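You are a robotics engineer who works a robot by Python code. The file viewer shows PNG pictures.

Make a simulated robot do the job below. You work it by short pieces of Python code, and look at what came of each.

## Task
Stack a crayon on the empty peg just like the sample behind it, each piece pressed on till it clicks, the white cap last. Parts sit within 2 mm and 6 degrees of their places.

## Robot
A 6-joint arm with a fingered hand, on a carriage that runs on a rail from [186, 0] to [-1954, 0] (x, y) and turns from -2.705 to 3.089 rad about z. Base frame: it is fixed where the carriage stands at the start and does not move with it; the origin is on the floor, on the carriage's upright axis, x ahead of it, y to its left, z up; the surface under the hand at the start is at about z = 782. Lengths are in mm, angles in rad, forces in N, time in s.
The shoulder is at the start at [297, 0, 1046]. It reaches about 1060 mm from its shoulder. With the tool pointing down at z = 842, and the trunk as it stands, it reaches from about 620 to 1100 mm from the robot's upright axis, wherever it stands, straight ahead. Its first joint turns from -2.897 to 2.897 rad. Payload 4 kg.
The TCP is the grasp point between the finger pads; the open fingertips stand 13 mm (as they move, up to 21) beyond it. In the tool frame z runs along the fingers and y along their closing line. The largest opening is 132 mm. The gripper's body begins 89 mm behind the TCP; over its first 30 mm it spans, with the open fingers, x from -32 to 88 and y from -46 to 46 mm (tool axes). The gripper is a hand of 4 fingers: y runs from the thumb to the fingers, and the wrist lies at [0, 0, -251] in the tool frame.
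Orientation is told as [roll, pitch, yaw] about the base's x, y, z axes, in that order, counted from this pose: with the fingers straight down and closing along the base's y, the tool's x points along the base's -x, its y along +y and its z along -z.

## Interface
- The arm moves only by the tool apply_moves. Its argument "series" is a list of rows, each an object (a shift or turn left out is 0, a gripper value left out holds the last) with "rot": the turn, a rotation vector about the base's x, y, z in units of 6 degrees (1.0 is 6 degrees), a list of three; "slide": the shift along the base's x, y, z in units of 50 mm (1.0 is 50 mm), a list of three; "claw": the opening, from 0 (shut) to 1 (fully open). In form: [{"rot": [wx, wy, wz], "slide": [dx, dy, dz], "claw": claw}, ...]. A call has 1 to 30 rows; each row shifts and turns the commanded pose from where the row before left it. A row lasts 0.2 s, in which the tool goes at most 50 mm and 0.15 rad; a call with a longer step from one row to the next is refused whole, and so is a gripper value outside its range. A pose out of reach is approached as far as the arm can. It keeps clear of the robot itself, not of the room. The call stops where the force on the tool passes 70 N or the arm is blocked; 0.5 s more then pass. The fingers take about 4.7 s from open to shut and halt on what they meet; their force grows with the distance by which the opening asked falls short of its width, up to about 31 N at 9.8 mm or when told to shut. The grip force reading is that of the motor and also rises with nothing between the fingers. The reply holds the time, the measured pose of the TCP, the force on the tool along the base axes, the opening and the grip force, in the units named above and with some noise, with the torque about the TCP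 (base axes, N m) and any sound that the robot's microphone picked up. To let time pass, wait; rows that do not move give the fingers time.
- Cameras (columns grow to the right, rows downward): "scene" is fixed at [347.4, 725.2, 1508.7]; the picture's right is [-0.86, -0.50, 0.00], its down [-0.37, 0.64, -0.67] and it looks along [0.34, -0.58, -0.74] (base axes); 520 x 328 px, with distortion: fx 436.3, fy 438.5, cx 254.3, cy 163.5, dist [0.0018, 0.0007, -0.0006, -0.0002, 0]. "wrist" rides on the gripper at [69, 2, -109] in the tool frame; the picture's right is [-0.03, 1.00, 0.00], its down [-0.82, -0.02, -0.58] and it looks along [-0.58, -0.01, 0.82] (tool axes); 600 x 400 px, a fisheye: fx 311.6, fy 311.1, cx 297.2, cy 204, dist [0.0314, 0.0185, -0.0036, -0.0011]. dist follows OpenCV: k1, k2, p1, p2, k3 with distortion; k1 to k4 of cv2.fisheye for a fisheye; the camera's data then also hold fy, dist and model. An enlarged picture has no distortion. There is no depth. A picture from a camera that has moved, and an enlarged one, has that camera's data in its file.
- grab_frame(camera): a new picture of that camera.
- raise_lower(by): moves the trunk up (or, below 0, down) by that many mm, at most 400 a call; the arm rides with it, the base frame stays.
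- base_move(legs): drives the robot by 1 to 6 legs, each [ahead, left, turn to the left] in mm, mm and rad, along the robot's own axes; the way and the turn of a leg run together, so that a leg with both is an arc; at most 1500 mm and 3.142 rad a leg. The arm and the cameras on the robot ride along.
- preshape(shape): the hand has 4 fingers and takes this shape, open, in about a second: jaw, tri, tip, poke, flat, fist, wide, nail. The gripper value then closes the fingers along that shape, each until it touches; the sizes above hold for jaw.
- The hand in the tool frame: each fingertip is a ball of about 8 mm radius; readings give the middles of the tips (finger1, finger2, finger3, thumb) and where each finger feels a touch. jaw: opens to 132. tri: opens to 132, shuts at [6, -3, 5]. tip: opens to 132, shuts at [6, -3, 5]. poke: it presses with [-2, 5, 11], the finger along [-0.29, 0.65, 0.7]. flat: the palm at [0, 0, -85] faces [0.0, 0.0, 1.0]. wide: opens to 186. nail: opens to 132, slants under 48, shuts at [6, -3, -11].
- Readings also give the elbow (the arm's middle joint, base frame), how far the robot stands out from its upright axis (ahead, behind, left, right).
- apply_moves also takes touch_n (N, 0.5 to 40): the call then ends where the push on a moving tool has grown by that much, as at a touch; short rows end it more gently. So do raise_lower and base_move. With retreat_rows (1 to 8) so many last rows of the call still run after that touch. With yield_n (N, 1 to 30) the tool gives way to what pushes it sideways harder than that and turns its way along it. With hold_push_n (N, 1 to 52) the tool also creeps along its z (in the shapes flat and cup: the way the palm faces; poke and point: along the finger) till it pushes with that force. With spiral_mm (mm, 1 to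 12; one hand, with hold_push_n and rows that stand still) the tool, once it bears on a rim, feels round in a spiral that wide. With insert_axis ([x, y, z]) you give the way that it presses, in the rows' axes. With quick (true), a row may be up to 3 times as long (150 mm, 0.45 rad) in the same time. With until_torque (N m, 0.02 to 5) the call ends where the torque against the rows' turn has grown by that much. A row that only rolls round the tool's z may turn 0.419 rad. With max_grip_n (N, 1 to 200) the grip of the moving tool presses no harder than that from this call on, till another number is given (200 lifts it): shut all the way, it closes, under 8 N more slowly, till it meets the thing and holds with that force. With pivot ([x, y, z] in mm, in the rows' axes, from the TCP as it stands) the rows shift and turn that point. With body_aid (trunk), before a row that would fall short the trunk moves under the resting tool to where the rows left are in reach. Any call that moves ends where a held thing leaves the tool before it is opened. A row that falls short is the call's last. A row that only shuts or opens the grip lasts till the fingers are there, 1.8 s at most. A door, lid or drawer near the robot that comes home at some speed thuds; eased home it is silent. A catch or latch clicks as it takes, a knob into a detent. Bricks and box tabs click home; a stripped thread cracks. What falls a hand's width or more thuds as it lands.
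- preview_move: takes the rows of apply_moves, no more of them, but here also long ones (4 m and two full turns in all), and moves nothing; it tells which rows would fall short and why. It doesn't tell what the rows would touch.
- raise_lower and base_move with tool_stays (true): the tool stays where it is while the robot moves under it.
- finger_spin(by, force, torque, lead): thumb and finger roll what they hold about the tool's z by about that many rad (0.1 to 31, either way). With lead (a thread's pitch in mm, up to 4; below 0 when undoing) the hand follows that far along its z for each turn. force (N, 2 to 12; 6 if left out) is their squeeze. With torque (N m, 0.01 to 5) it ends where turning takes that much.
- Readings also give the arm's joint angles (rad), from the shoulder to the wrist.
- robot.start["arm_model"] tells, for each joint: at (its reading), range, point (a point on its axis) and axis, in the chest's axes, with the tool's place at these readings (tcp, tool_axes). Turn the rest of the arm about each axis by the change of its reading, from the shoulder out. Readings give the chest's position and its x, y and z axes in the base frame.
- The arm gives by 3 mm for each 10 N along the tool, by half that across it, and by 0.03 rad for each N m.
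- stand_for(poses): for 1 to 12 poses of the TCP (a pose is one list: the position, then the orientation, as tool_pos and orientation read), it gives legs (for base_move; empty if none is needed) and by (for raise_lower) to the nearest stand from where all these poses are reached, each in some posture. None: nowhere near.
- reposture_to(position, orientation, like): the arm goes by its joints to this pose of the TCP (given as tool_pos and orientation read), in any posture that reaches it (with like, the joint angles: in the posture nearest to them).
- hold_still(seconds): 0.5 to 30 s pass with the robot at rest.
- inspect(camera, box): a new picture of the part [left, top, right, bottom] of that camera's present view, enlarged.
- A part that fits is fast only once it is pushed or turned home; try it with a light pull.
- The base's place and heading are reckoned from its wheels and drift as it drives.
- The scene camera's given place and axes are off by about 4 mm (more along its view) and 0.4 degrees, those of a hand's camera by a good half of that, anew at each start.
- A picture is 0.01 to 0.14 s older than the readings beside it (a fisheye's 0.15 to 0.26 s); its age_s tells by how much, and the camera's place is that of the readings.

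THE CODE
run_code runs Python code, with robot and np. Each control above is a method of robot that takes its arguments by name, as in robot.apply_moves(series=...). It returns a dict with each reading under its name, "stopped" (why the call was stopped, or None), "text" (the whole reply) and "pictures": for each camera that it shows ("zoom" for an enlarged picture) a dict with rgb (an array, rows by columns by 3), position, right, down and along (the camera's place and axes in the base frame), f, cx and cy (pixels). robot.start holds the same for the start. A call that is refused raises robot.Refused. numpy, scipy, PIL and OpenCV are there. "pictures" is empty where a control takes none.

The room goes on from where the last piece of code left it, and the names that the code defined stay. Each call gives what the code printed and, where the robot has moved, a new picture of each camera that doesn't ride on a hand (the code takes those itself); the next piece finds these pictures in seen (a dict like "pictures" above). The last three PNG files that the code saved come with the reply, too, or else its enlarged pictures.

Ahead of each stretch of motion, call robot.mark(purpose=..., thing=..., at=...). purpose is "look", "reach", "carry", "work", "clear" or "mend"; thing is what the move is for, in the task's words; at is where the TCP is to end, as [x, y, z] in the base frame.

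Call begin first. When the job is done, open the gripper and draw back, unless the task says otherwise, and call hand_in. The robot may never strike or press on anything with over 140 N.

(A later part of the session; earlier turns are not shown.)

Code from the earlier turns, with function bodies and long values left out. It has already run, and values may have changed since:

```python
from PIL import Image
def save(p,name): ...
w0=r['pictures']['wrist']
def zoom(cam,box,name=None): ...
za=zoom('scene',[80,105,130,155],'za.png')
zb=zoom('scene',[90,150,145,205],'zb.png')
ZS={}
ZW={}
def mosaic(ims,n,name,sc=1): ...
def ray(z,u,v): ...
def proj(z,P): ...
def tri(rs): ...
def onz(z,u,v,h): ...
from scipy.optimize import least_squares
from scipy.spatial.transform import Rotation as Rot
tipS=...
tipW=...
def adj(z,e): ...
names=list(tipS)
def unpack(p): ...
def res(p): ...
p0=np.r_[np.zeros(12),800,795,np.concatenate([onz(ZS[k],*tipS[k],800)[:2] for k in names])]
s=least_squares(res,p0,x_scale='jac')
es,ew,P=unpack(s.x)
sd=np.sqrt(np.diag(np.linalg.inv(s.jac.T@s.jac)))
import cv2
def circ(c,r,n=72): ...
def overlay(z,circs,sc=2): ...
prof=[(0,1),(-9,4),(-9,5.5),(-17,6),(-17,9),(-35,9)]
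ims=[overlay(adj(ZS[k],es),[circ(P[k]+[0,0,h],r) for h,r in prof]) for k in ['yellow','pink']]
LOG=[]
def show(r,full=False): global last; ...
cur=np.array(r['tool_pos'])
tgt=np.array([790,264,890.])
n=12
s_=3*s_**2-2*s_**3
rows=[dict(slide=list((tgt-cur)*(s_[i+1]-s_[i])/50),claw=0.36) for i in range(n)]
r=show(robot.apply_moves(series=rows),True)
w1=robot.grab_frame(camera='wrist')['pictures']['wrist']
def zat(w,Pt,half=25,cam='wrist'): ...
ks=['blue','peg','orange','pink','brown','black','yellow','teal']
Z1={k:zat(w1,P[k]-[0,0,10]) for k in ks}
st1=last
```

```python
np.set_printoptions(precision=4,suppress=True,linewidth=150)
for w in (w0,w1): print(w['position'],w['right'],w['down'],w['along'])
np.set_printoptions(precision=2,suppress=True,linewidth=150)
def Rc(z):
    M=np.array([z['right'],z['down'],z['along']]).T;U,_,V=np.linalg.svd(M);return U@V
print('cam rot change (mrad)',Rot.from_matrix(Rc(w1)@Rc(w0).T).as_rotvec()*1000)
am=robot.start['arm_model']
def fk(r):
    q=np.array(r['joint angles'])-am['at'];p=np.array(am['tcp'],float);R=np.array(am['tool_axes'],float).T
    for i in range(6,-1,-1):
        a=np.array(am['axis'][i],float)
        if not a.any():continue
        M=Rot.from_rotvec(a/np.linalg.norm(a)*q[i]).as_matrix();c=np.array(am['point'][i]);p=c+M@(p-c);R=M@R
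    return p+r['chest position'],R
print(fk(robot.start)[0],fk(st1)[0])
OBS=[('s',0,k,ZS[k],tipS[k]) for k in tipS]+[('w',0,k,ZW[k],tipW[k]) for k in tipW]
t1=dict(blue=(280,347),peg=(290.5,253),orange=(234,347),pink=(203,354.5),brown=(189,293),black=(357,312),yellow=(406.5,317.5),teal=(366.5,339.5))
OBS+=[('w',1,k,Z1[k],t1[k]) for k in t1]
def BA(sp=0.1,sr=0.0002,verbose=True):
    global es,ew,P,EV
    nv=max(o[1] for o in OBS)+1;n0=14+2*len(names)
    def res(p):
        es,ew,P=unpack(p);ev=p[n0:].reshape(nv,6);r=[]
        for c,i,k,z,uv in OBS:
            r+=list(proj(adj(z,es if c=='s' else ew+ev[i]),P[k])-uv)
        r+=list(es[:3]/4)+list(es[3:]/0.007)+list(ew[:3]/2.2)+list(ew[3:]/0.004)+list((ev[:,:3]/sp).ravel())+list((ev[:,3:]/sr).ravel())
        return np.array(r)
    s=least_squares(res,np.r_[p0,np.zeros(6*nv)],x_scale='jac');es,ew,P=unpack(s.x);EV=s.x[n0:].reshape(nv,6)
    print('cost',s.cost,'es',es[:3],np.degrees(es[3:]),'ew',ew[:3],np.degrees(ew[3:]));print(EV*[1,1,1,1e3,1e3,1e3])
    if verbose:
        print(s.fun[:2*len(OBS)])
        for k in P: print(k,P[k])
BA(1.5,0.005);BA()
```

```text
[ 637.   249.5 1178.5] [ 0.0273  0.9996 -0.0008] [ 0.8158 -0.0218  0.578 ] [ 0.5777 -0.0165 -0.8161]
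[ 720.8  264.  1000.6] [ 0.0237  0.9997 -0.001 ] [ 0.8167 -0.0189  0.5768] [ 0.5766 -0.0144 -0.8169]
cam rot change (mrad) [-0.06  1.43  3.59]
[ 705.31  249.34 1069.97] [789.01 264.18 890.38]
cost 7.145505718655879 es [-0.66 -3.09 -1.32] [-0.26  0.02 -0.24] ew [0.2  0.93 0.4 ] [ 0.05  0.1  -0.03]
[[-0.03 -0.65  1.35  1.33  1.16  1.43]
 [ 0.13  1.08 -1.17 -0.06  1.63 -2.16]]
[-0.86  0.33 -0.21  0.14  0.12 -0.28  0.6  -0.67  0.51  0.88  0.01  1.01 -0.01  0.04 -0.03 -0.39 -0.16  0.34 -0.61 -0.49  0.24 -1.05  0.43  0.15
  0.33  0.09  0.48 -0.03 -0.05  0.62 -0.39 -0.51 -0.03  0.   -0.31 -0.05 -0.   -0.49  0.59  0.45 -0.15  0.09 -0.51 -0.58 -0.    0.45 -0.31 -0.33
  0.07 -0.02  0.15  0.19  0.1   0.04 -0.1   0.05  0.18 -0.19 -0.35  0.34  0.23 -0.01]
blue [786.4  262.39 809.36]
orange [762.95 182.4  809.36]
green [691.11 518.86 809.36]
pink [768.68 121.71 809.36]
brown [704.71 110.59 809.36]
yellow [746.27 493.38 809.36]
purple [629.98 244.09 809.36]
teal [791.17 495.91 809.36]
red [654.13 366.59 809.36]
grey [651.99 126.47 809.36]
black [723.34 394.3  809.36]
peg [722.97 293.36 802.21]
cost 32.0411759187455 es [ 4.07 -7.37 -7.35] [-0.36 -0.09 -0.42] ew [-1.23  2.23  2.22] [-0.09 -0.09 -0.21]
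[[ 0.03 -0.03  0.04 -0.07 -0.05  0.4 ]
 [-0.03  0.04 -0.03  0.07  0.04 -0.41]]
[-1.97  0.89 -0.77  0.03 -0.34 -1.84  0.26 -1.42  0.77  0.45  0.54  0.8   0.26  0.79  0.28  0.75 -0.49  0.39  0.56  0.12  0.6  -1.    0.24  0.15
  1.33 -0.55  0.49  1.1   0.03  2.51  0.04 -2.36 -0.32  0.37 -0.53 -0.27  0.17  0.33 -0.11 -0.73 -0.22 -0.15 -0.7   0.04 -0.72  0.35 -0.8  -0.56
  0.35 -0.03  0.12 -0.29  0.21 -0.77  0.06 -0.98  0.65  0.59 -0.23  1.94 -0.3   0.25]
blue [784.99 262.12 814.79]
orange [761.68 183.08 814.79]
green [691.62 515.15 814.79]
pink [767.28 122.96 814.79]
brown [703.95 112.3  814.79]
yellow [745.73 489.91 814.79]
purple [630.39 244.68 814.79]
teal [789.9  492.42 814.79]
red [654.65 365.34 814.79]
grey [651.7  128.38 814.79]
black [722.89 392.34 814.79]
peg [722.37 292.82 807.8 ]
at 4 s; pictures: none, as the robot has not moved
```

```python
R0=np.diag([-1.,1,-1])
def Rtool(r): return Rot.from_euler('xyz',r['orientation']).as_matrix()@R0
def mount(w,r):
    Rt=Rtool(r);return Rt.T@(w['position']-np.array(r['tool_pos'])),Rt.T@Rc(w)
print(mount(w0,robot.start),mount(w1,st1))
Mp,MR=mount(w1,st1);Mp=np.array([69,1.5,-109.4])
def recam(z,r):
    z=dict(z);Rt=Rtool(r);z['position']=np.array(r['tool_pos'])+Rt@Mp;M=Rt@MR
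    z['right'],z['down'],z['along']=M.T;return z
OBSraw=list(OBS);ST=[robot.start,st1]
OBS=[(c,i,k,z if c=='s' else recam(z,ST[i]),uv) for c,i,k,z,uv in OBSraw]
BA()
```

```text
(array([  70.09,    1.3 , -109.27]), array([[-0.03, -0.82, -0.58],
       [ 1.  , -0.02, -0.02],
       [ 0.  , -0.58,  0.82]])) (array([  67.79,    1.3 , -109.97]), array([[-0.02, -0.82, -0.58],
       [ 1.  , -0.02, -0.01],
       [ 0.  , -0.58,  0.82]]))
cost 18.19055435605878 es [ 3.98 -5.99 -6.78] [-0.32 -0.   -0.65] ew [-1.2   1.81  2.05] [ 0.02  0.4  -0.53]
[[-0.05 -0.1  -0.   -0.13  0.06 -0.09]
 [ 0.04  0.11  0.01  0.13 -0.05  0.06]]
[-0.94  0.62 -0.46  0.36  0.09 -0.28  0.28 -0.36  0.78  0.53  0.17  0.81  0.06  0.19  0.28 -0.89 -0.48  0.8  -0.3  -1.    0.05 -0.91  0.43  0.16
  0.31  0.07  0.35 -0.32 -0.34  0.02  0.06 -0.11 -0.08  0.09 -0.8  -0.17  0.38 -0.5   0.4   0.47 -0.58  0.23 -0.89 -0.75 -0.49  0.43 -0.21 -0.38
  0.29 -0.01  0.2   0.22 -0.    0.16  0.26  0.25  0.16 -0.27 -0.46  0.14  0.72  0.33]
blue [782.11 262.06 814.03]
orange [758.49 183.28 814.03]
green [689.78 515.73 814.03]
pink [763.76 123.36 814.03]
brown [700.56 112.64 814.03]
yellow [744.01 490.17 814.03]
purple [627.67 245.1  814.03]
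teal [788.33 492.3  814.03]
red [652.31 365.88 814.03]
grey [648.65 128.68 814.03]
black [720.78 392.67 814.03]
peg [719.74 293.04 807.01]
at 4 s; pictures: none, as the robot has not moved
```

```python
def toolcam(z,Mp_=None,MR_=None):
    z=dict(z);z['position']=np.array(Mp if Mp_ is None else Mp_);z['right'],z['down'],z['along']=(MR if MR_ is None else MR_).T;return z
def ball(z,c,r,n=72):
    c=np.array(c,float);d=c-z['position'];D=np.linalg.norm(d);d/=D
    a=np.cross(d,[0,1,0.1]);a/=np.linalg.norm(a);b=np.cross(d,a);t=np.linspace(0,2*np.pi,n)
    return c-d*r*r/D+r*np.sqrt(1-r*r/D/D)*(np.outer(np.cos(t),a)+np.outer(np.sin(t),b))
FT1=[zat(toolcam(w1),np.array(f),40) for f in st1['fingertips']]
def bright(z,g=0.6):
    z=dict(z);z['rgb']=(255*(np.asarray(z['rgb'])/255.)**g).astype(np.uint8);return z
ims=[overlay(bright(toolcam(z)),[ball(toolcam(z),f,8)],1) for z,f in zip(FT1,st1['fingertips'])]
mosaic([ims[3],ims[0],ims[2],ims[1]],2,'m1.png')
zoom('scene',[135,110,205,170],'z1.png');
```

```text
at 4 s; pictures: m1.png, z1.png
```

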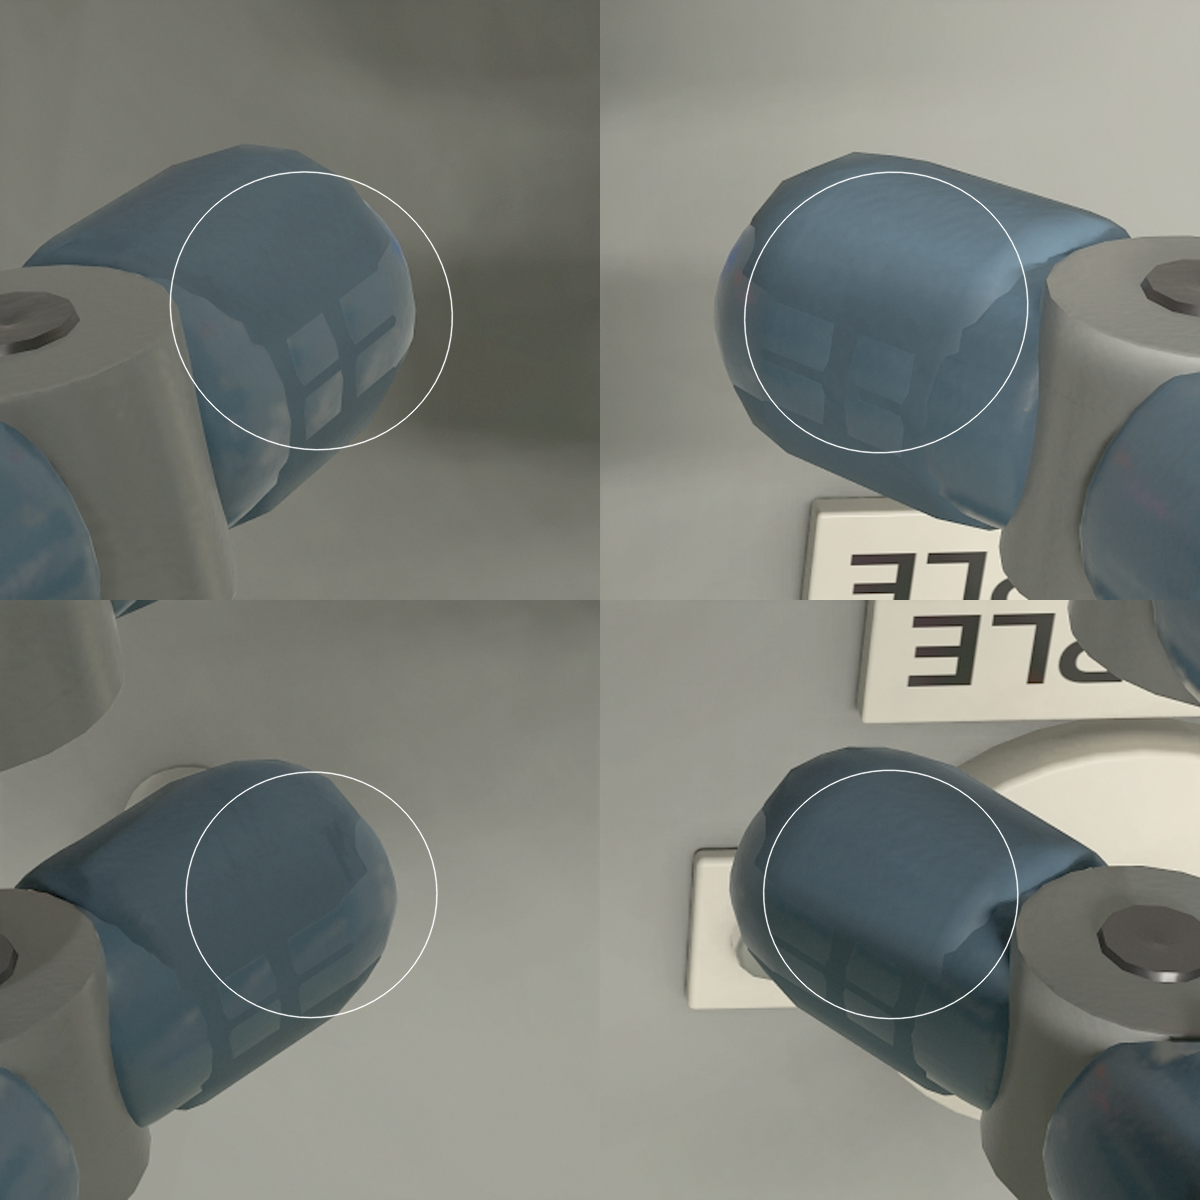

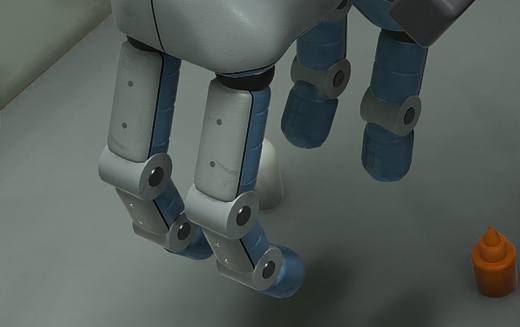

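```python
Mp=np.array([69,3.5,-110.4])
def wz(z,r): return recam(z,r)
for k in ks: print(k,onz(wz(Z1[k],st1),*t1[k],814 if k!='peg' else 807))
prof=[(0,1),(-7,3.7),(-7,5),(-14,6),(-14,8.2),(-14.8,9),(-32,9)]
ims=[]
for k in ['pink','yellow','teal','orange']:
    z=wz(Z1[k],st1);c=onz(z,*t1[k],814)
    ims.append(overlay(bright(z,.8),[circ(c+[0,0,h],r) for h,r in prof],1))
mosaic(ims,2,'m1.png')
c=P['peg'];im1=overlay(adj(ZS['peg'],es),[circ(c+[0,0,h],r) for h,r in [(0,5),(-7,6),(-7,12),(-17,12),(-17,30),(-25,30)]])
zb_=adj(zb,es);za_=adj(za,es)
cs=onz(zb_,258,192,800);print(cs)
cc=[circ(cs+[0,0,18*i],9) for i in range(10)]+[circ(cs,12)]
mosaic([im1,overlay(za_,cc),overlay(adj(ZS['white'],es),[circ(onz(adj(ZS['white'],es),278,222,782)+[0,0,h],r) for h,r in [(0,9),(24,9),(32,4)]]),overlay(zb_,cc)],2,'m2.png',0.75)
print(onz(adj(ZS['white'],es),278,222,782))
```

```text
blue [784.44 262.68 814.  ]
peg [722.   292.89 807.  ]
orange [761.54 183.95 814.  ]
pink [767.36 124.27 814.  ]
brown [704.5  113.35 814.  ]
black [722.09 391.97 814.  ]
yellow [744.29 489.31 814.  ]
teal [788.45 492.05 814.  ]
[891.13 345.41 800.  ]
[872.39 189.82 782.  ]
at 4 s; pictures: m1.png, m2.png
```

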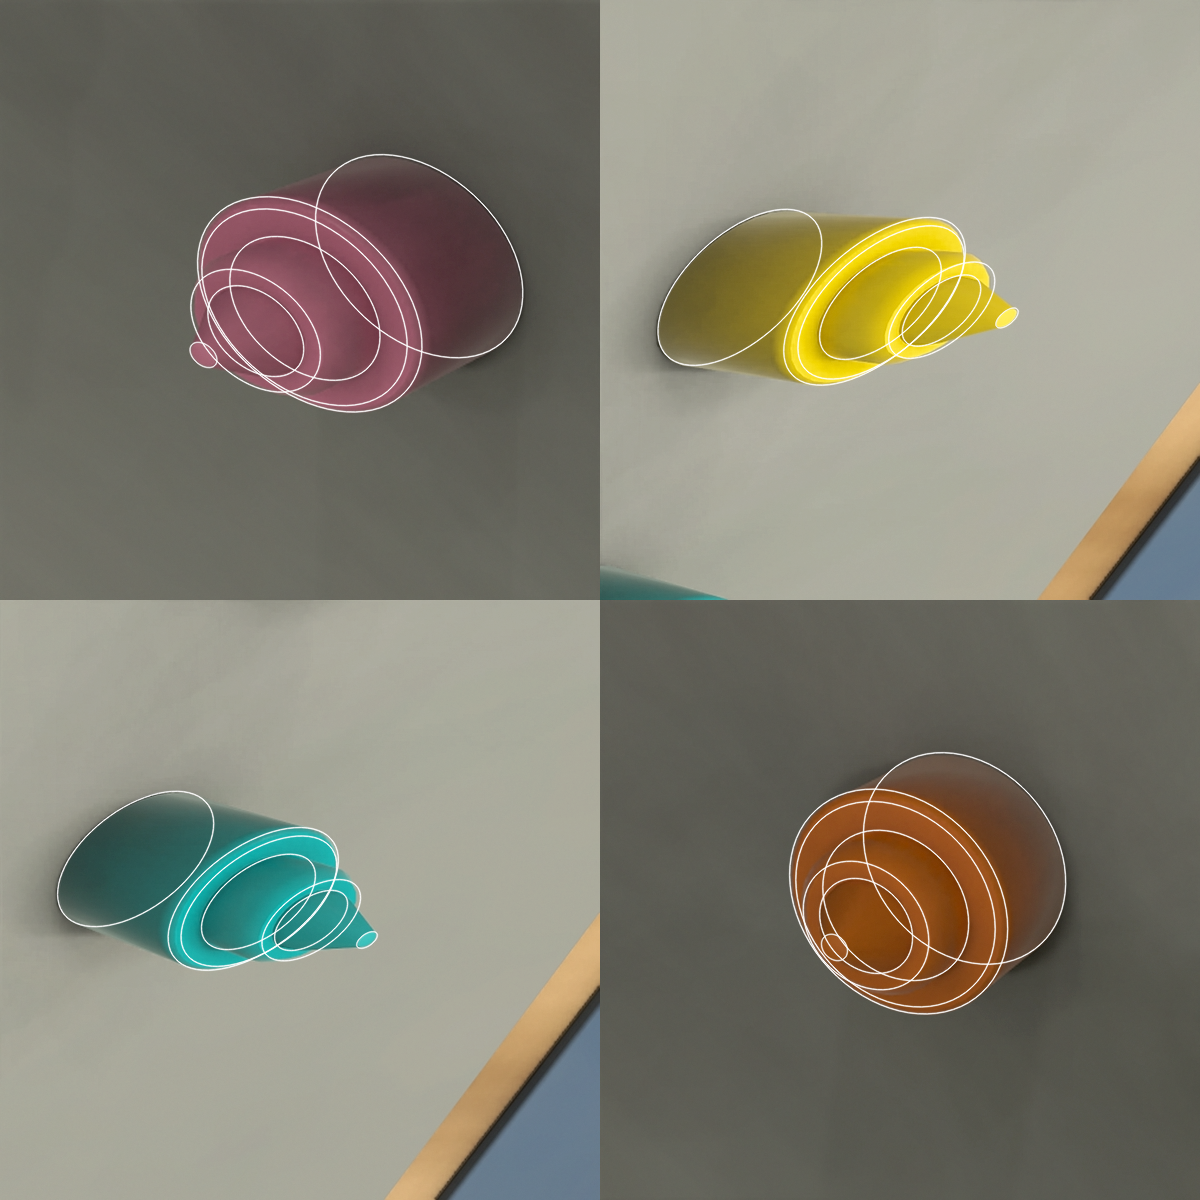

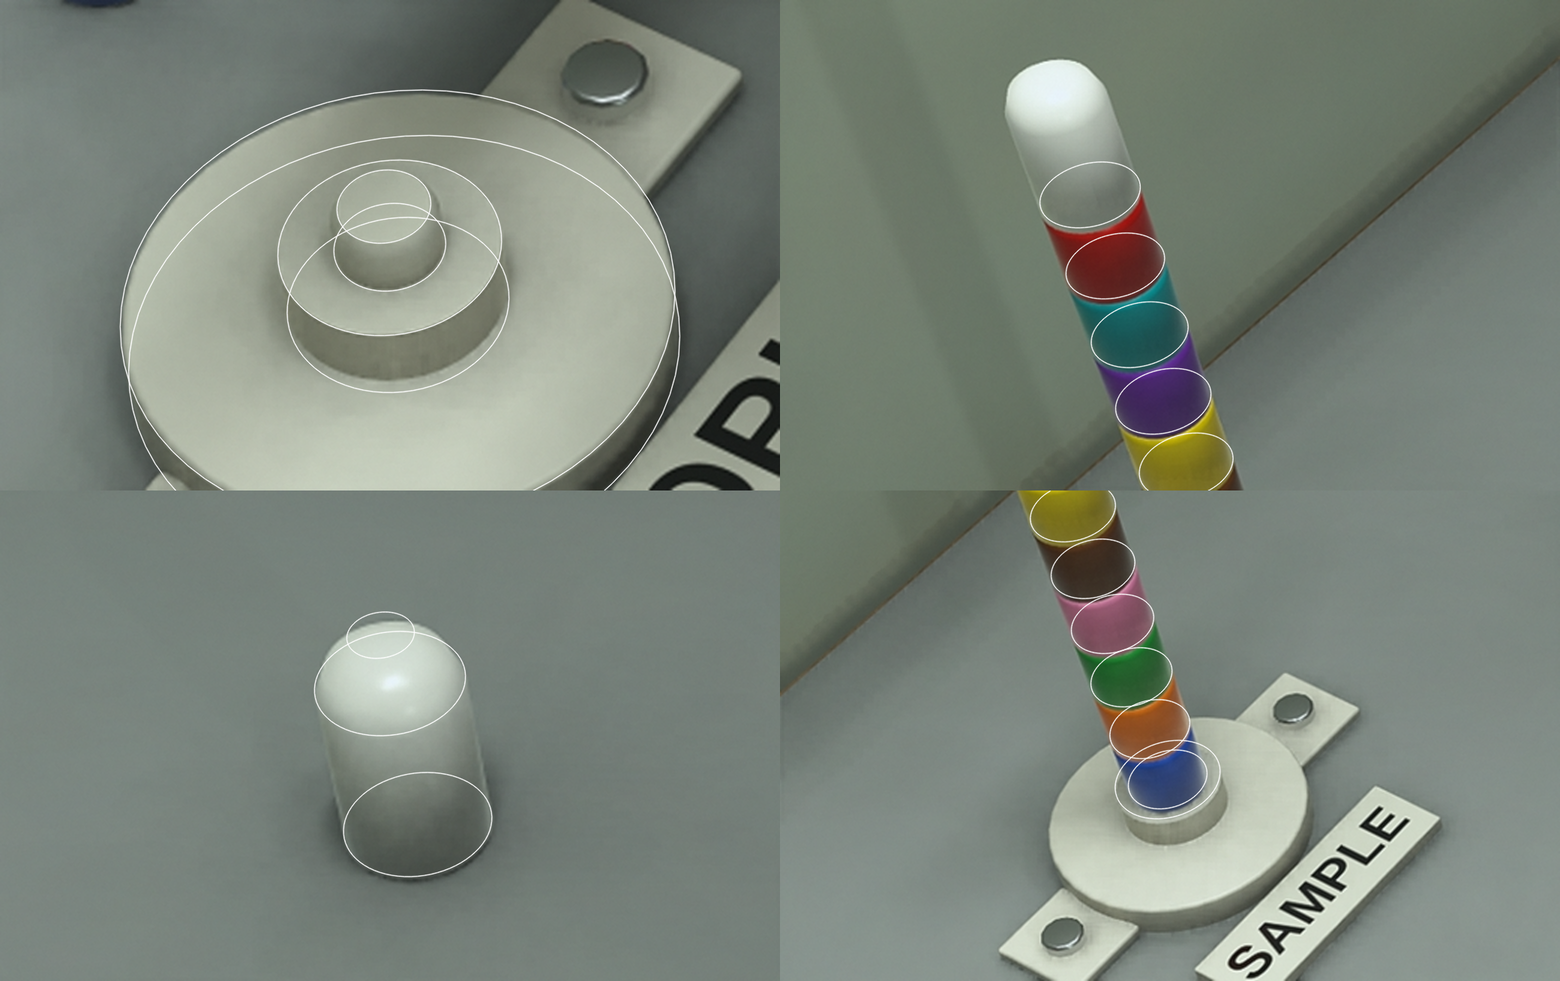

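```python
from scipy.interpolate import CubicSpline, make_interp_spline
from scipy.ndimage import map_coordinates, gaussian_filter
def path_rows(pts,step=30,claw=None,nmin=2,rad=40):
    # polyline with rounded corners, eased speed
    pts=[np.array(p,float) for p in pts];C=[pts[0]]
    for i in range(1,len(pts)-1):
        a,b,c=pts[i-1],pts[i],pts[i+1];la=np.linalg.norm(a-b);lc=np.linalg.norm(c-b)
        A=b+(a-b)*min(rad/la,.5);B=b+(c-b)*min(rad/lc,.5)
        for t in np.linspace(0,1,12):C.append((1-t)**2*A+2*t*(1-t)*b+t*t*B)
    C.append(pts[-1]);C=np.array(C);L=np.r_[0,np.cumsum(np.linalg.norm(np.diff(C,axis=0),axis=1))]
    n=min(30,max(nmin,int(np.ceil(1.5*L[-1]/step))));t=np.linspace(0,1,n+1);s=(3*t**2-2*t**3)*L[-1]
    Q=np.c_[[np.interp(s,L,C[:,j]) for j in range(3)]].T
    rows=[dict(slide=[float(x) for x in d/50]) for d in np.diff(Q,axis=0)]
    if claw is not None:
        for r_ in rows:r_['claw']=claw
    return rows
def pos(): return np.array(last['tool_pos'],float)
def go(*pts,step=30,claw=None,nmin=2,**kw):
    return show(robot.apply_moves(series=path_rows([pos()]+list(pts),step,claw,nmin),**kw))
def wframe():
    return recam(robot.grab_frame(camera='wrist')['pictures']['wrist'],last)
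def wzoom(Pt,half=40):
    return recam(zat(recam(w1,last),np.array(Pt,float),half),last)
# profile from the bottom: (height, radius)
PIECE=[(0,9),(17.2,9),(18,8.2),(18,6),(22.5,6),(24.7,5),(24.7,3.6),(32,1)]
def radius_at(pr,h):
    hs=np.array([p[0] for p in pr])+np.arange(len(pr))*1e-6
    return np.interp(h,hs,[p[1] for p in pr],left=-1,right=-1)
def edge_pts(z,c,tilt,pr=PIECE,circs=((0,9),(17.5,9),(18,6),(24.7,3.6),(32,1)),lines=((1,16.5,9),)):
    R=Rot.from_rotvec([tilt[0],tilt[1],0]).as_matrix();o=R.T@(z['position']-c)
    X=[];T=[]
    for h,r in circs:
        a=np.linspace(0,2*np.pi,max(16,int(r*8)),endpoint=False)
        X.append(np.c_[r*np.cos(a),r*np.sin(a),h+0*a]);T.append(np.c_[-np.sin(a),np.cos(a),0*a])
    D=np.hypot(o[0],o[1]);a0=np.arctan2(o[1],o[0])
    for h0,h1,r in lines:
        if D>r*1.5:
            for s in(-1,1):
                a=a0+s*np.arccos(r/D);h=np.linspace(h0,h1,10)
                X.append(np.c_[r*np.cos(a)+0*h,r*np.sin(a)+0*h,h]);T.append(np.tile([0,0,1.],(10,1)))
    X=np.vstack(X);T=np.vstack(T);d=o-X;d/=np.linalg.norm(d,axis=1)[:,None]
    S=X[:,None]+d[:,None]*np.arange(.6,40,.3)[None,:,None]
    vis=~(np.hypot(S[...,0],S[...,1])<radius_at(pr,S[...,2])-.12).any(1)
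    return X[vis],T[vis]
def fit(z,c0,sig=(5,5,.3,.002,.002),tilt0=(0,0),rng=(24,12,6,4,3),mask=None,draw=True,**kw):
    im=(np.asarray(z['rgb'],float)/255)**.6;im=gaussian_filter(im,(1.2,1.2,0));H,W=im.shape[:2]
    p0_=np.r_[c0,tilt0].astype(float);p=p0_.copy()
    def W_(p,X): return X@Rot.from_rotvec([p[3],p[4],0]).as_matrix().T+p[:3]
    for R_ in rng:
        X,T=edge_pts(z,p[:3],p[3:],**kw);q=proj(z,W_(p,X));t=proj(z,W_(p,X+.01*T))-q;t/=np.linalg.norm(t,axis=1)[:,None];n=np.c_[-t[:,1],t[:,0]]
        ok=(q[:,0]>3)&(q[:,0]<W-4)&(q[:,1]>3)&(q[:,1]<H-4)
        if mask is not None: ok&=mask(W_(p,X))
        X,q,n=X[ok],q[ok],n[ok]
        s=np.arange(-R_-1,R_+1.01,.5);S=q[:,None]+n[:,None]*s[None,:,None]
        v=np.stack([map_coordinates(im[...,k],[S[...,1],S[...,0]],order=1,mode='nearest') for k in range(3)],-1)
        g=np.linalg.norm(v[:,4:]-v[:,:-4],axis=2);s2=s[2:-2];j=(g*np.exp(-.5*(s2/R_)**2)).argmax(1);gm=g.max(1)
        tg=q+n*s2[j][:,None];w=np.clip(gm/0.03,0,1)
        f=lambda p:np.r_[w*((proj(z,W_(p,X))-tg)*n).sum(1)/max(1.5,R_/3),(p-p0_)/sig]
        def loss(zz):
            rho=np.array([np.log1p(zz),1/(1+zz),-1/(1+zz)**2]);rho[:,-5:]=[zz[-5:],np.ones(5),np.zeros(5)];return rho
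        so=least_squares(f,p,loss=loss,x_scale=[1,1,1,.02,.02]);p=so.x
    e=((proj(z,W_(p,X))-tg)*n).sum(1);good=float(np.mean((abs(e)<1.6)&(w>.4)))
    out=np.ascontiguousarray(bright(z,.7)['rgb'])
    for a in proj(z,W_(p,X)): cv2.circle(out,(int(round(a[0])),int(round(a[1]))),1,(255,255,255),-1)
    return p,good,out
for k in ['blue','orange','pink','brown','yellow','teal']:
    z=wz(Z1[k],st1);c=onz(z,*t1[k],814)-[0,0,32]
    print(k,c,*fit(z,c+[1,1,0],sig=(5,5,3,.002,.002))[:2])
robot.mark(purpose='reach',thing='blue piece',at=[802.4,262.7,798.5])
go([802.4,262.7,824],claw=0.26,step=22)
st2=last;w2=wframe();save(w2,'w.png')
z=wzoom([784.4,262.7,797],40);Z2b=z
p,g,im=fit(z,[784.4,262.7,782],sig=(5,5,3,.002,.002));print(p,g)
Image.fromarray(im).save('f.png')
```

```text
blue [784.44 262.68 782.  ] [785.13 262.61 779.33  -0.     0.  ] 0.8333333333333334
orange [761.54 183.95 782.  ] [762.15 183.01 779.35   0.    -0.  ] 0.9230769230769231
pink [767.36 124.27 782.  ] [767.69 123.58 780.77   0.    -0.  ] 0.8666666666666667
brown [704.5  113.35 782.  ] [704.48 112.2  780.25   0.    -0.  ] 0.7955801104972375
yellow [744.29 489.31 782.  ] [744.51 490.16 780.88  -0.    -0.  ] 0.9431818181818182
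teal [788.45 492.05 782.  ] [788.75 492.8  780.95  -0.    -0.  ] 0.8926553672316384
t: 5.1 | tool_pos: [804.5, 264.2, 824.7] | orientation: [0.0, -0.001, 0.0] | contact_force: [0.0, -0.6, 0.3] | ft_torque: [-0.02, 0.01, 0.0] | opening: 34.0 | grip_force: 0.1 | shape: tri | fingertips: [[17.9, 24.8, 5.4], [-17.9, 25.5, 4.0], [-18.2, -24.5, 4.7], [17.9, -24.6, 4.1]] | joints allow a turn about the tool's z of: [4.014, -1.92]
[784.17 262.93 782.53  -0.    -0.  ] 0.020618556701030927
at 5 s; pictures: scene, w.png, f.png
```

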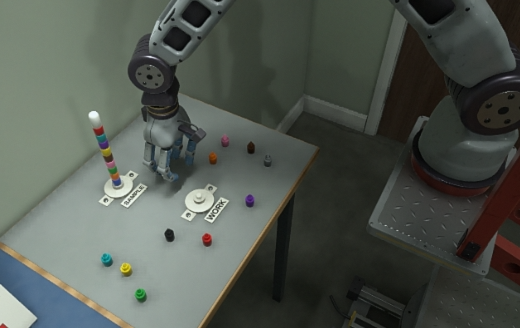

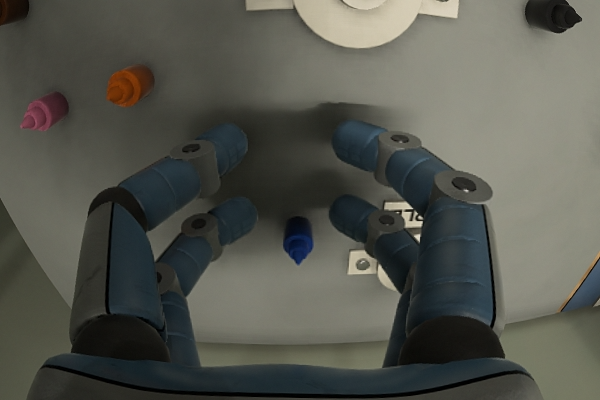

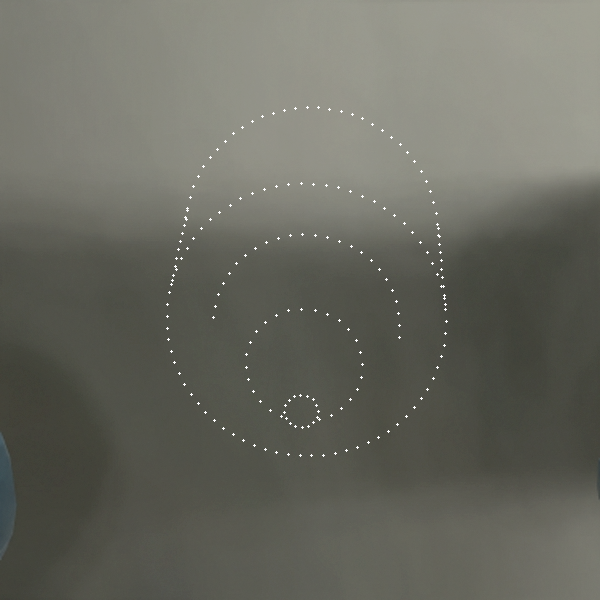

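```python
c=onz(w2,298,263,814)-[0,0,32];print(c)
z=wzoom(c+[0,0,16],40);Z2b=z
p,g,im=fit(z,c,sig=(5,5,3,.002,.002));print(p,g)
Image.fromarray(im).save('f.png')
print(fit(z,c)[:2])
for k,c in dict(orange=[762,183.3,782],pink=[767.5,124,782],black=[722,392,782]).items():
    z=wzoom(np.array(c)+[0,0,16],35);print(k,*fit(z,c,sig=(5,5,3,.002,.002),rng=(40,24,12,6,4,3))[:2])
a=zoom('scene',[80,100,290,232]);b=zoom('scene',[80,185,290,317]);c=zoom('scene',[115,125,215,190])
mosaic([a['rgb'],b['rgb'],c['rgb']],2,'m1.png',1.4)
```

```text
[861.04 265.05 782.  ]
[861.28 265.28 782.35  -0.     0.  ] 0.7897727272727273
(array([861.42, 265.28, 782.18,   0.  ,   0.  ]), 0.8181818181818182)
orange [762.78 184.45 781.54   0.    -0.  ] 0.8839779005524862
pink [768.33 125.49 782.87   0.    -0.  ] 0.8914285714285715
black [722.77 393.88 782.33  -0.    -0.  ] 0.7329545454545454
at 5 s; pictures: f.png, m1.png
```

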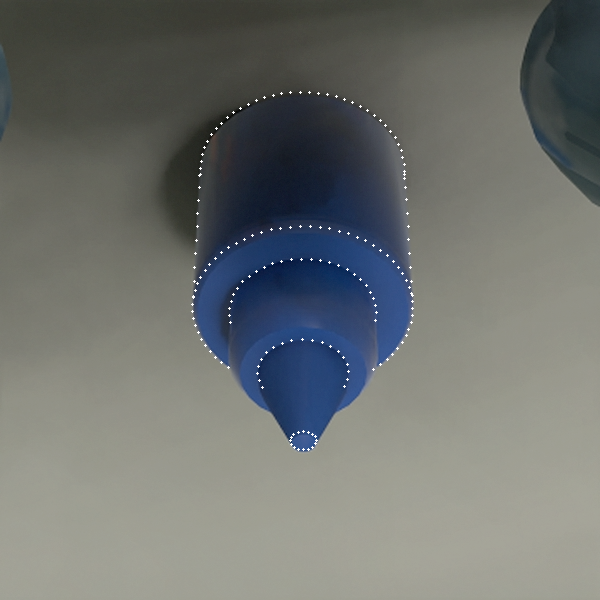

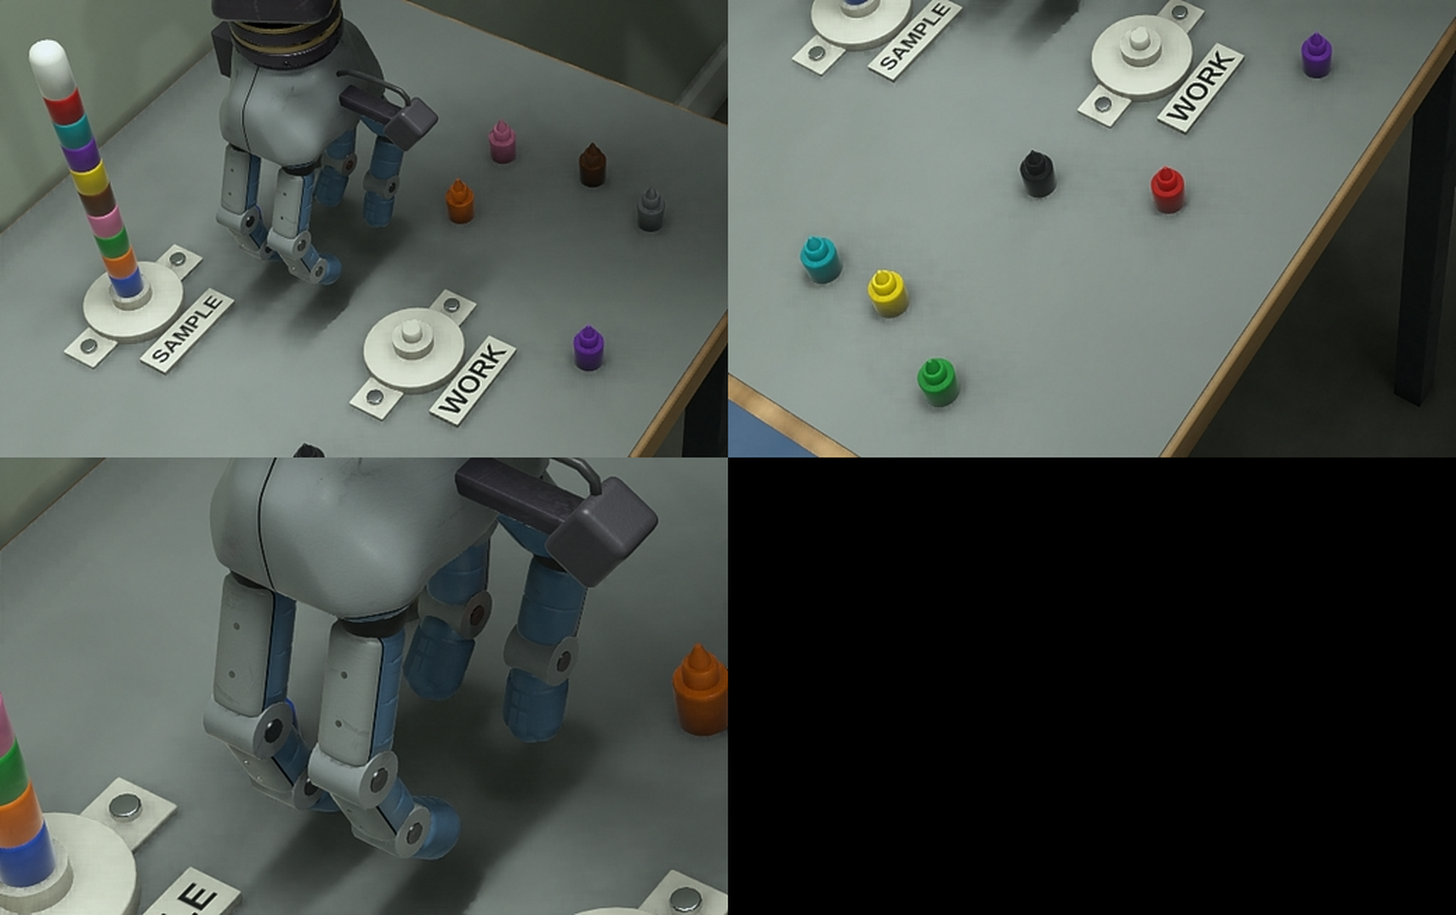

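```python
raw=robot.grab_frame(camera='wrist')['pictures']['wrist']
print('cam raw',raw['position'],raw['position']-pos(),Rot.from_matrix(Rc(raw)@Rc(w1).T).as_rotvec()*1000,'fk',fk(last)[0])
print('sample',onz(recam(ZW['sample'],robot.start),(1121-900)/.75,(670-450)/.75,792))
CMD=np.array([803.7,264,823.3])
def run(rows,**kw):
    global CMD
    r=show(robot.apply_moves(series=rows,**kw))
    CMD=CMD+50*np.sum([x.get('slide',[0,0,0]) for x in rows],axis=0)
    return r
def rel(*ds,step=30,claw=None,nmin=2,rad=40):
    return path_rows([np.zeros(3)]+list(ds),step,claw,nmin,rad)
def poses():
    raw=robot.grab_frame(camera='wrist')['pictures']['wrist']
    print('CMD',CMD,'meas-CMD',pos()-CMD,'cam-CMD',raw['position']-[-69,1.5,109.4]-CMD,'fk-CMD',fk(last)[0]-CMD,'camrot',Rot.from_matrix(Rc(raw)@Rc(w1).T).as_rotvec()*1000)
    return recam(raw,last)
robot.mark(purpose='reach',thing='blue piece',at=[879.4,265.3,799])
d=np.array([879.4,265.3,812])-pos()
run(rel([d[0]-3,d[1],0],d,step=22,claw=0.24))
w=poses();save(w,'w.png')
z=wzoom([861.4,265.3,798],45)
p,g,im=fit(z,[861.4,265.3,782],sig=(5,5,3,.002,.002),rng=(40,24,12,6,4,3));print(p,g,p-pos())
Image.fromarray(im).save('f.png')
zoom('scene',[60,40,260,200],'z.png');
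```

```text
cam raw [734.7 264.6 932.9] [-69.8   0.4 108.2] [ 0.4  -1.98 -1.37] fk [803.16 265.26 823.91]
sample [890.03 348.34 792.  ]
t: 7.1 | tool_pos: [877.9, 264.6, 811.4] | orientation: [0.0, -0.001, 0.0] | contact_force: [-0.5, 0.3, -0.5] | ft_torque: [-0.02, 0.0, -0.05] | opening: 31.2 | grip_force: 0.2 | shape: tri | fingertips: [[18.3, 24.2, 4.5], [-18.2, 24.6, 4.4], [-17.6, -24.0, 5.6], [17.3, -23.7, 5.3]] | joints allow a turn about the tool's z of: [4.014, -1.745]
CMD [878.6 265.1 810.6] meas-CMD [-0.7 -0.5  0.8] cam-CMD [-1.5 -1.6  1.9] fk-CMD [-1.62  1.2   0.91] camrot [-0.98  0.16 -0.4 ]
Traceback (most recent call last):
  File "code14", line 22, in <module>
    p,g,im=fit(z,[861.4,265.3,782],sig=(5,5,3,.002,.002),rng=(40,24,12,6,4,3));print(p,g,p-pos())
                                                                                         ~^~~~~~
ValueError: operands could not be broadcast together with shapes (5,) (3,)
at 7 s; pictures: scene, w.png
```

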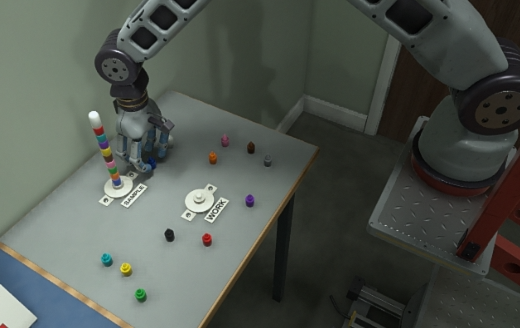

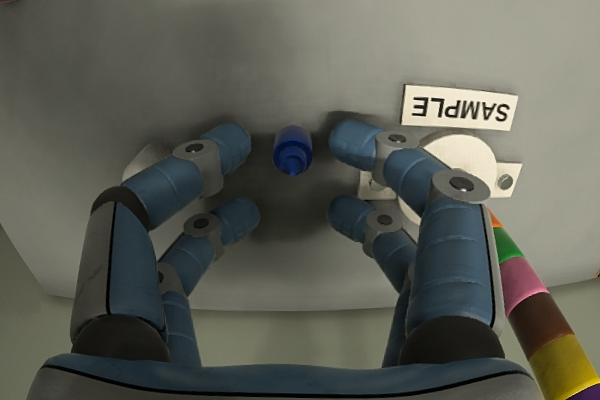

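```python
print(p,g,p[:3]-pos())
for h in (780,781,782,783): print(fit(z,[p[0],p[1],h],sig=(5,5,.01,.002,.002))[:2])
Image.fromarray(im).save('f.png')
zz=toolcam(zoom('wrist',[205,75,375,225]))
Image.fromarray(overlay(bright(zz),[ball(zz,[18,s*23.6,5],8) for s in(-1,1)]+[np.array([[18,-30,5],[18,30,5.]]),np.array([[10,0,5],[26,0,5.]])],2)).save('g.png')
```

```text
[870.41 264.58 765.53   0.     0.  ] 0.36787564766839376 [ -7.49  -0.02 -45.87]
(array([871.46, 264.54, 780.  ,  -0.  ,  -0.  ]), 0.7315789473684211)
(array([871.06, 264.57, 781.  ,  -0.  ,  -0.  ]), 0.7263157894736842)
(array([870.69, 264.59, 782.  ,  -0.  ,  -0.01]), 0.6421052631578947)
(array([870.39, 264.6 , 783.  ,  -0.  ,  -0.01]), 0.49473684210526314)
at 7 s; pictures: f.png, g.png
```

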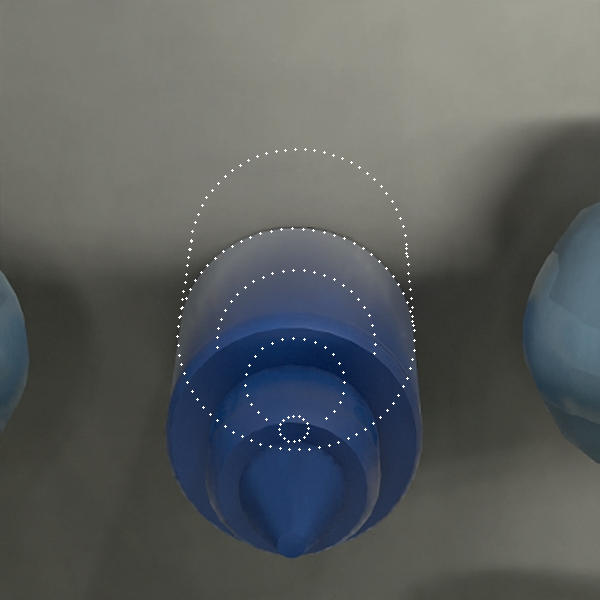

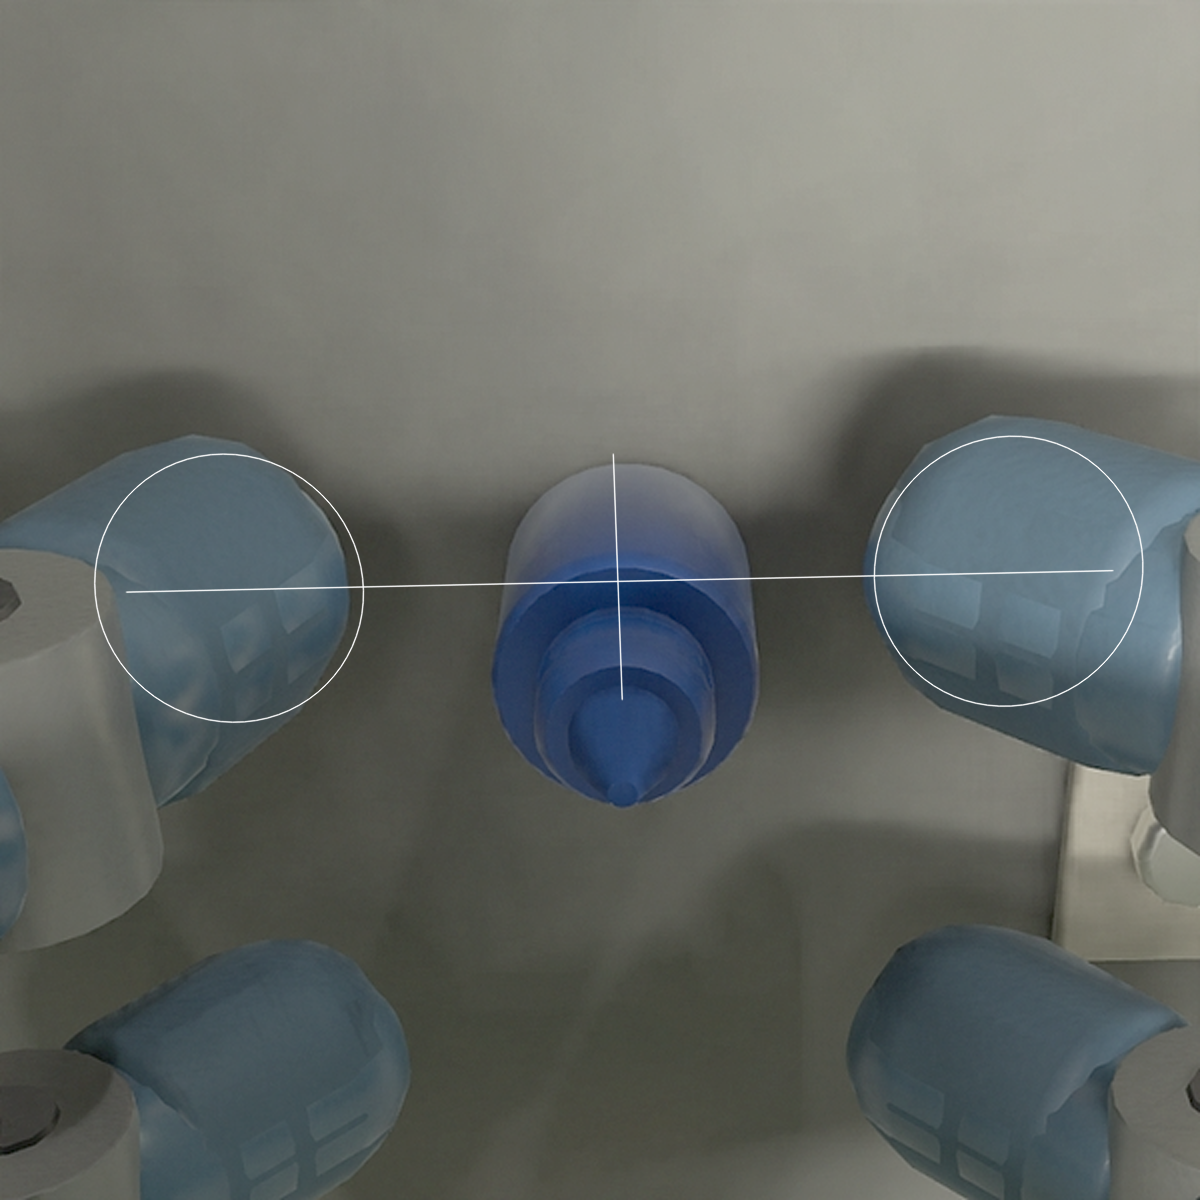

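```python
zs0=recam(ZW['sample'],robot.start)
print('screw at start',onz(zs0,(1263.5-900)/.75,(667-450)/.75,787),'now',onz(w,506.5,181.5,787))
print('label corner at start',onz(zs0,(1259.5-900)/.75,(495-450)/.75,784),'now',onz(w,517.5,96,784))
print('label corner at start',onz(zs0,(1015-900)/.75,(501-450)/.75,784),'now',onz(w,405,85.5,784))
z=wzoom([871,264.6,798],42)
p,g,im=fit(z,[871,264.6,781],sig=(5,5,3,.03,.03));print(p[:3],p[3:]*1000,g,p[:3]-pos())
p,g,im=fit(z,[871,264.6,781],sig=(5,5,3,.001,.001));print(p[:3],p[3:]*1000,g,p[:3]-pos())
Image.fromarray(im).save('f.png')
zoom('scene',[60,40,260,200],'z.png');
```

```text
screw at start [893.2  389.01 787.  ] now [890.72 387.17 787.  ]
label corner at start [841.58 380.8  784.  ] now [841.01 379.72 784.  ]
label corner at start [841.84 317.05 784.  ] now [841.07 316.25 784.  ]
[871.6  264.57 779.67] [-0.73  1.67] 0.7777777777777778 [ -6.3   -0.03 -31.73]
[871.56 264.58 779.81] [-0.2   0.03] 0.8263157894736842 [ -6.34  -0.02 -31.59]
at 7 s; pictures: f.png, z.png
```

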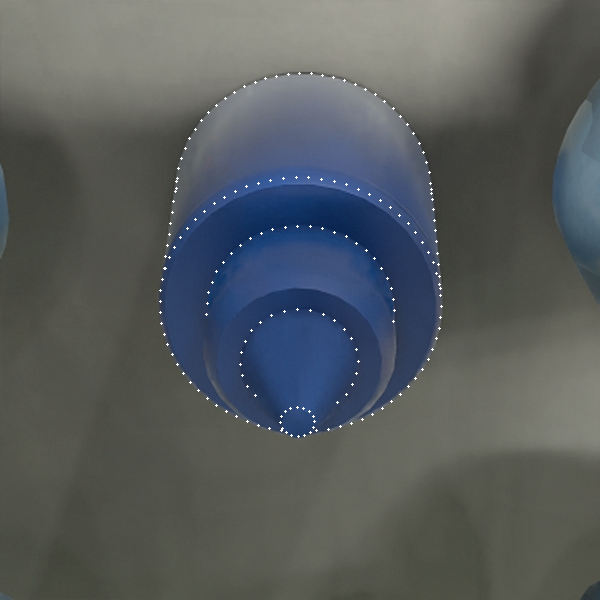

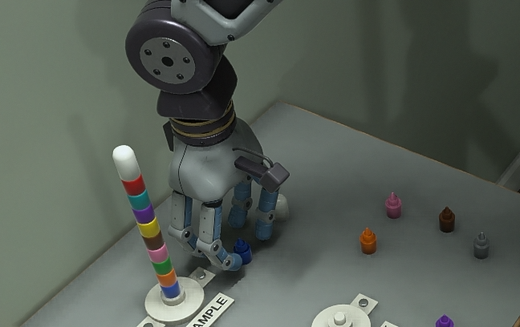

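```python
KL=toolcam(zoom('wrist',[150,125,280,260]));KR=toolcam(zoom('wrist',[320,120,450,255]))
mosaic([bright(KL)['rgb'],bright(KR)['rgb']],2,'k.png',1.5)
```

```text
at 7 s; pictures: k.png
```

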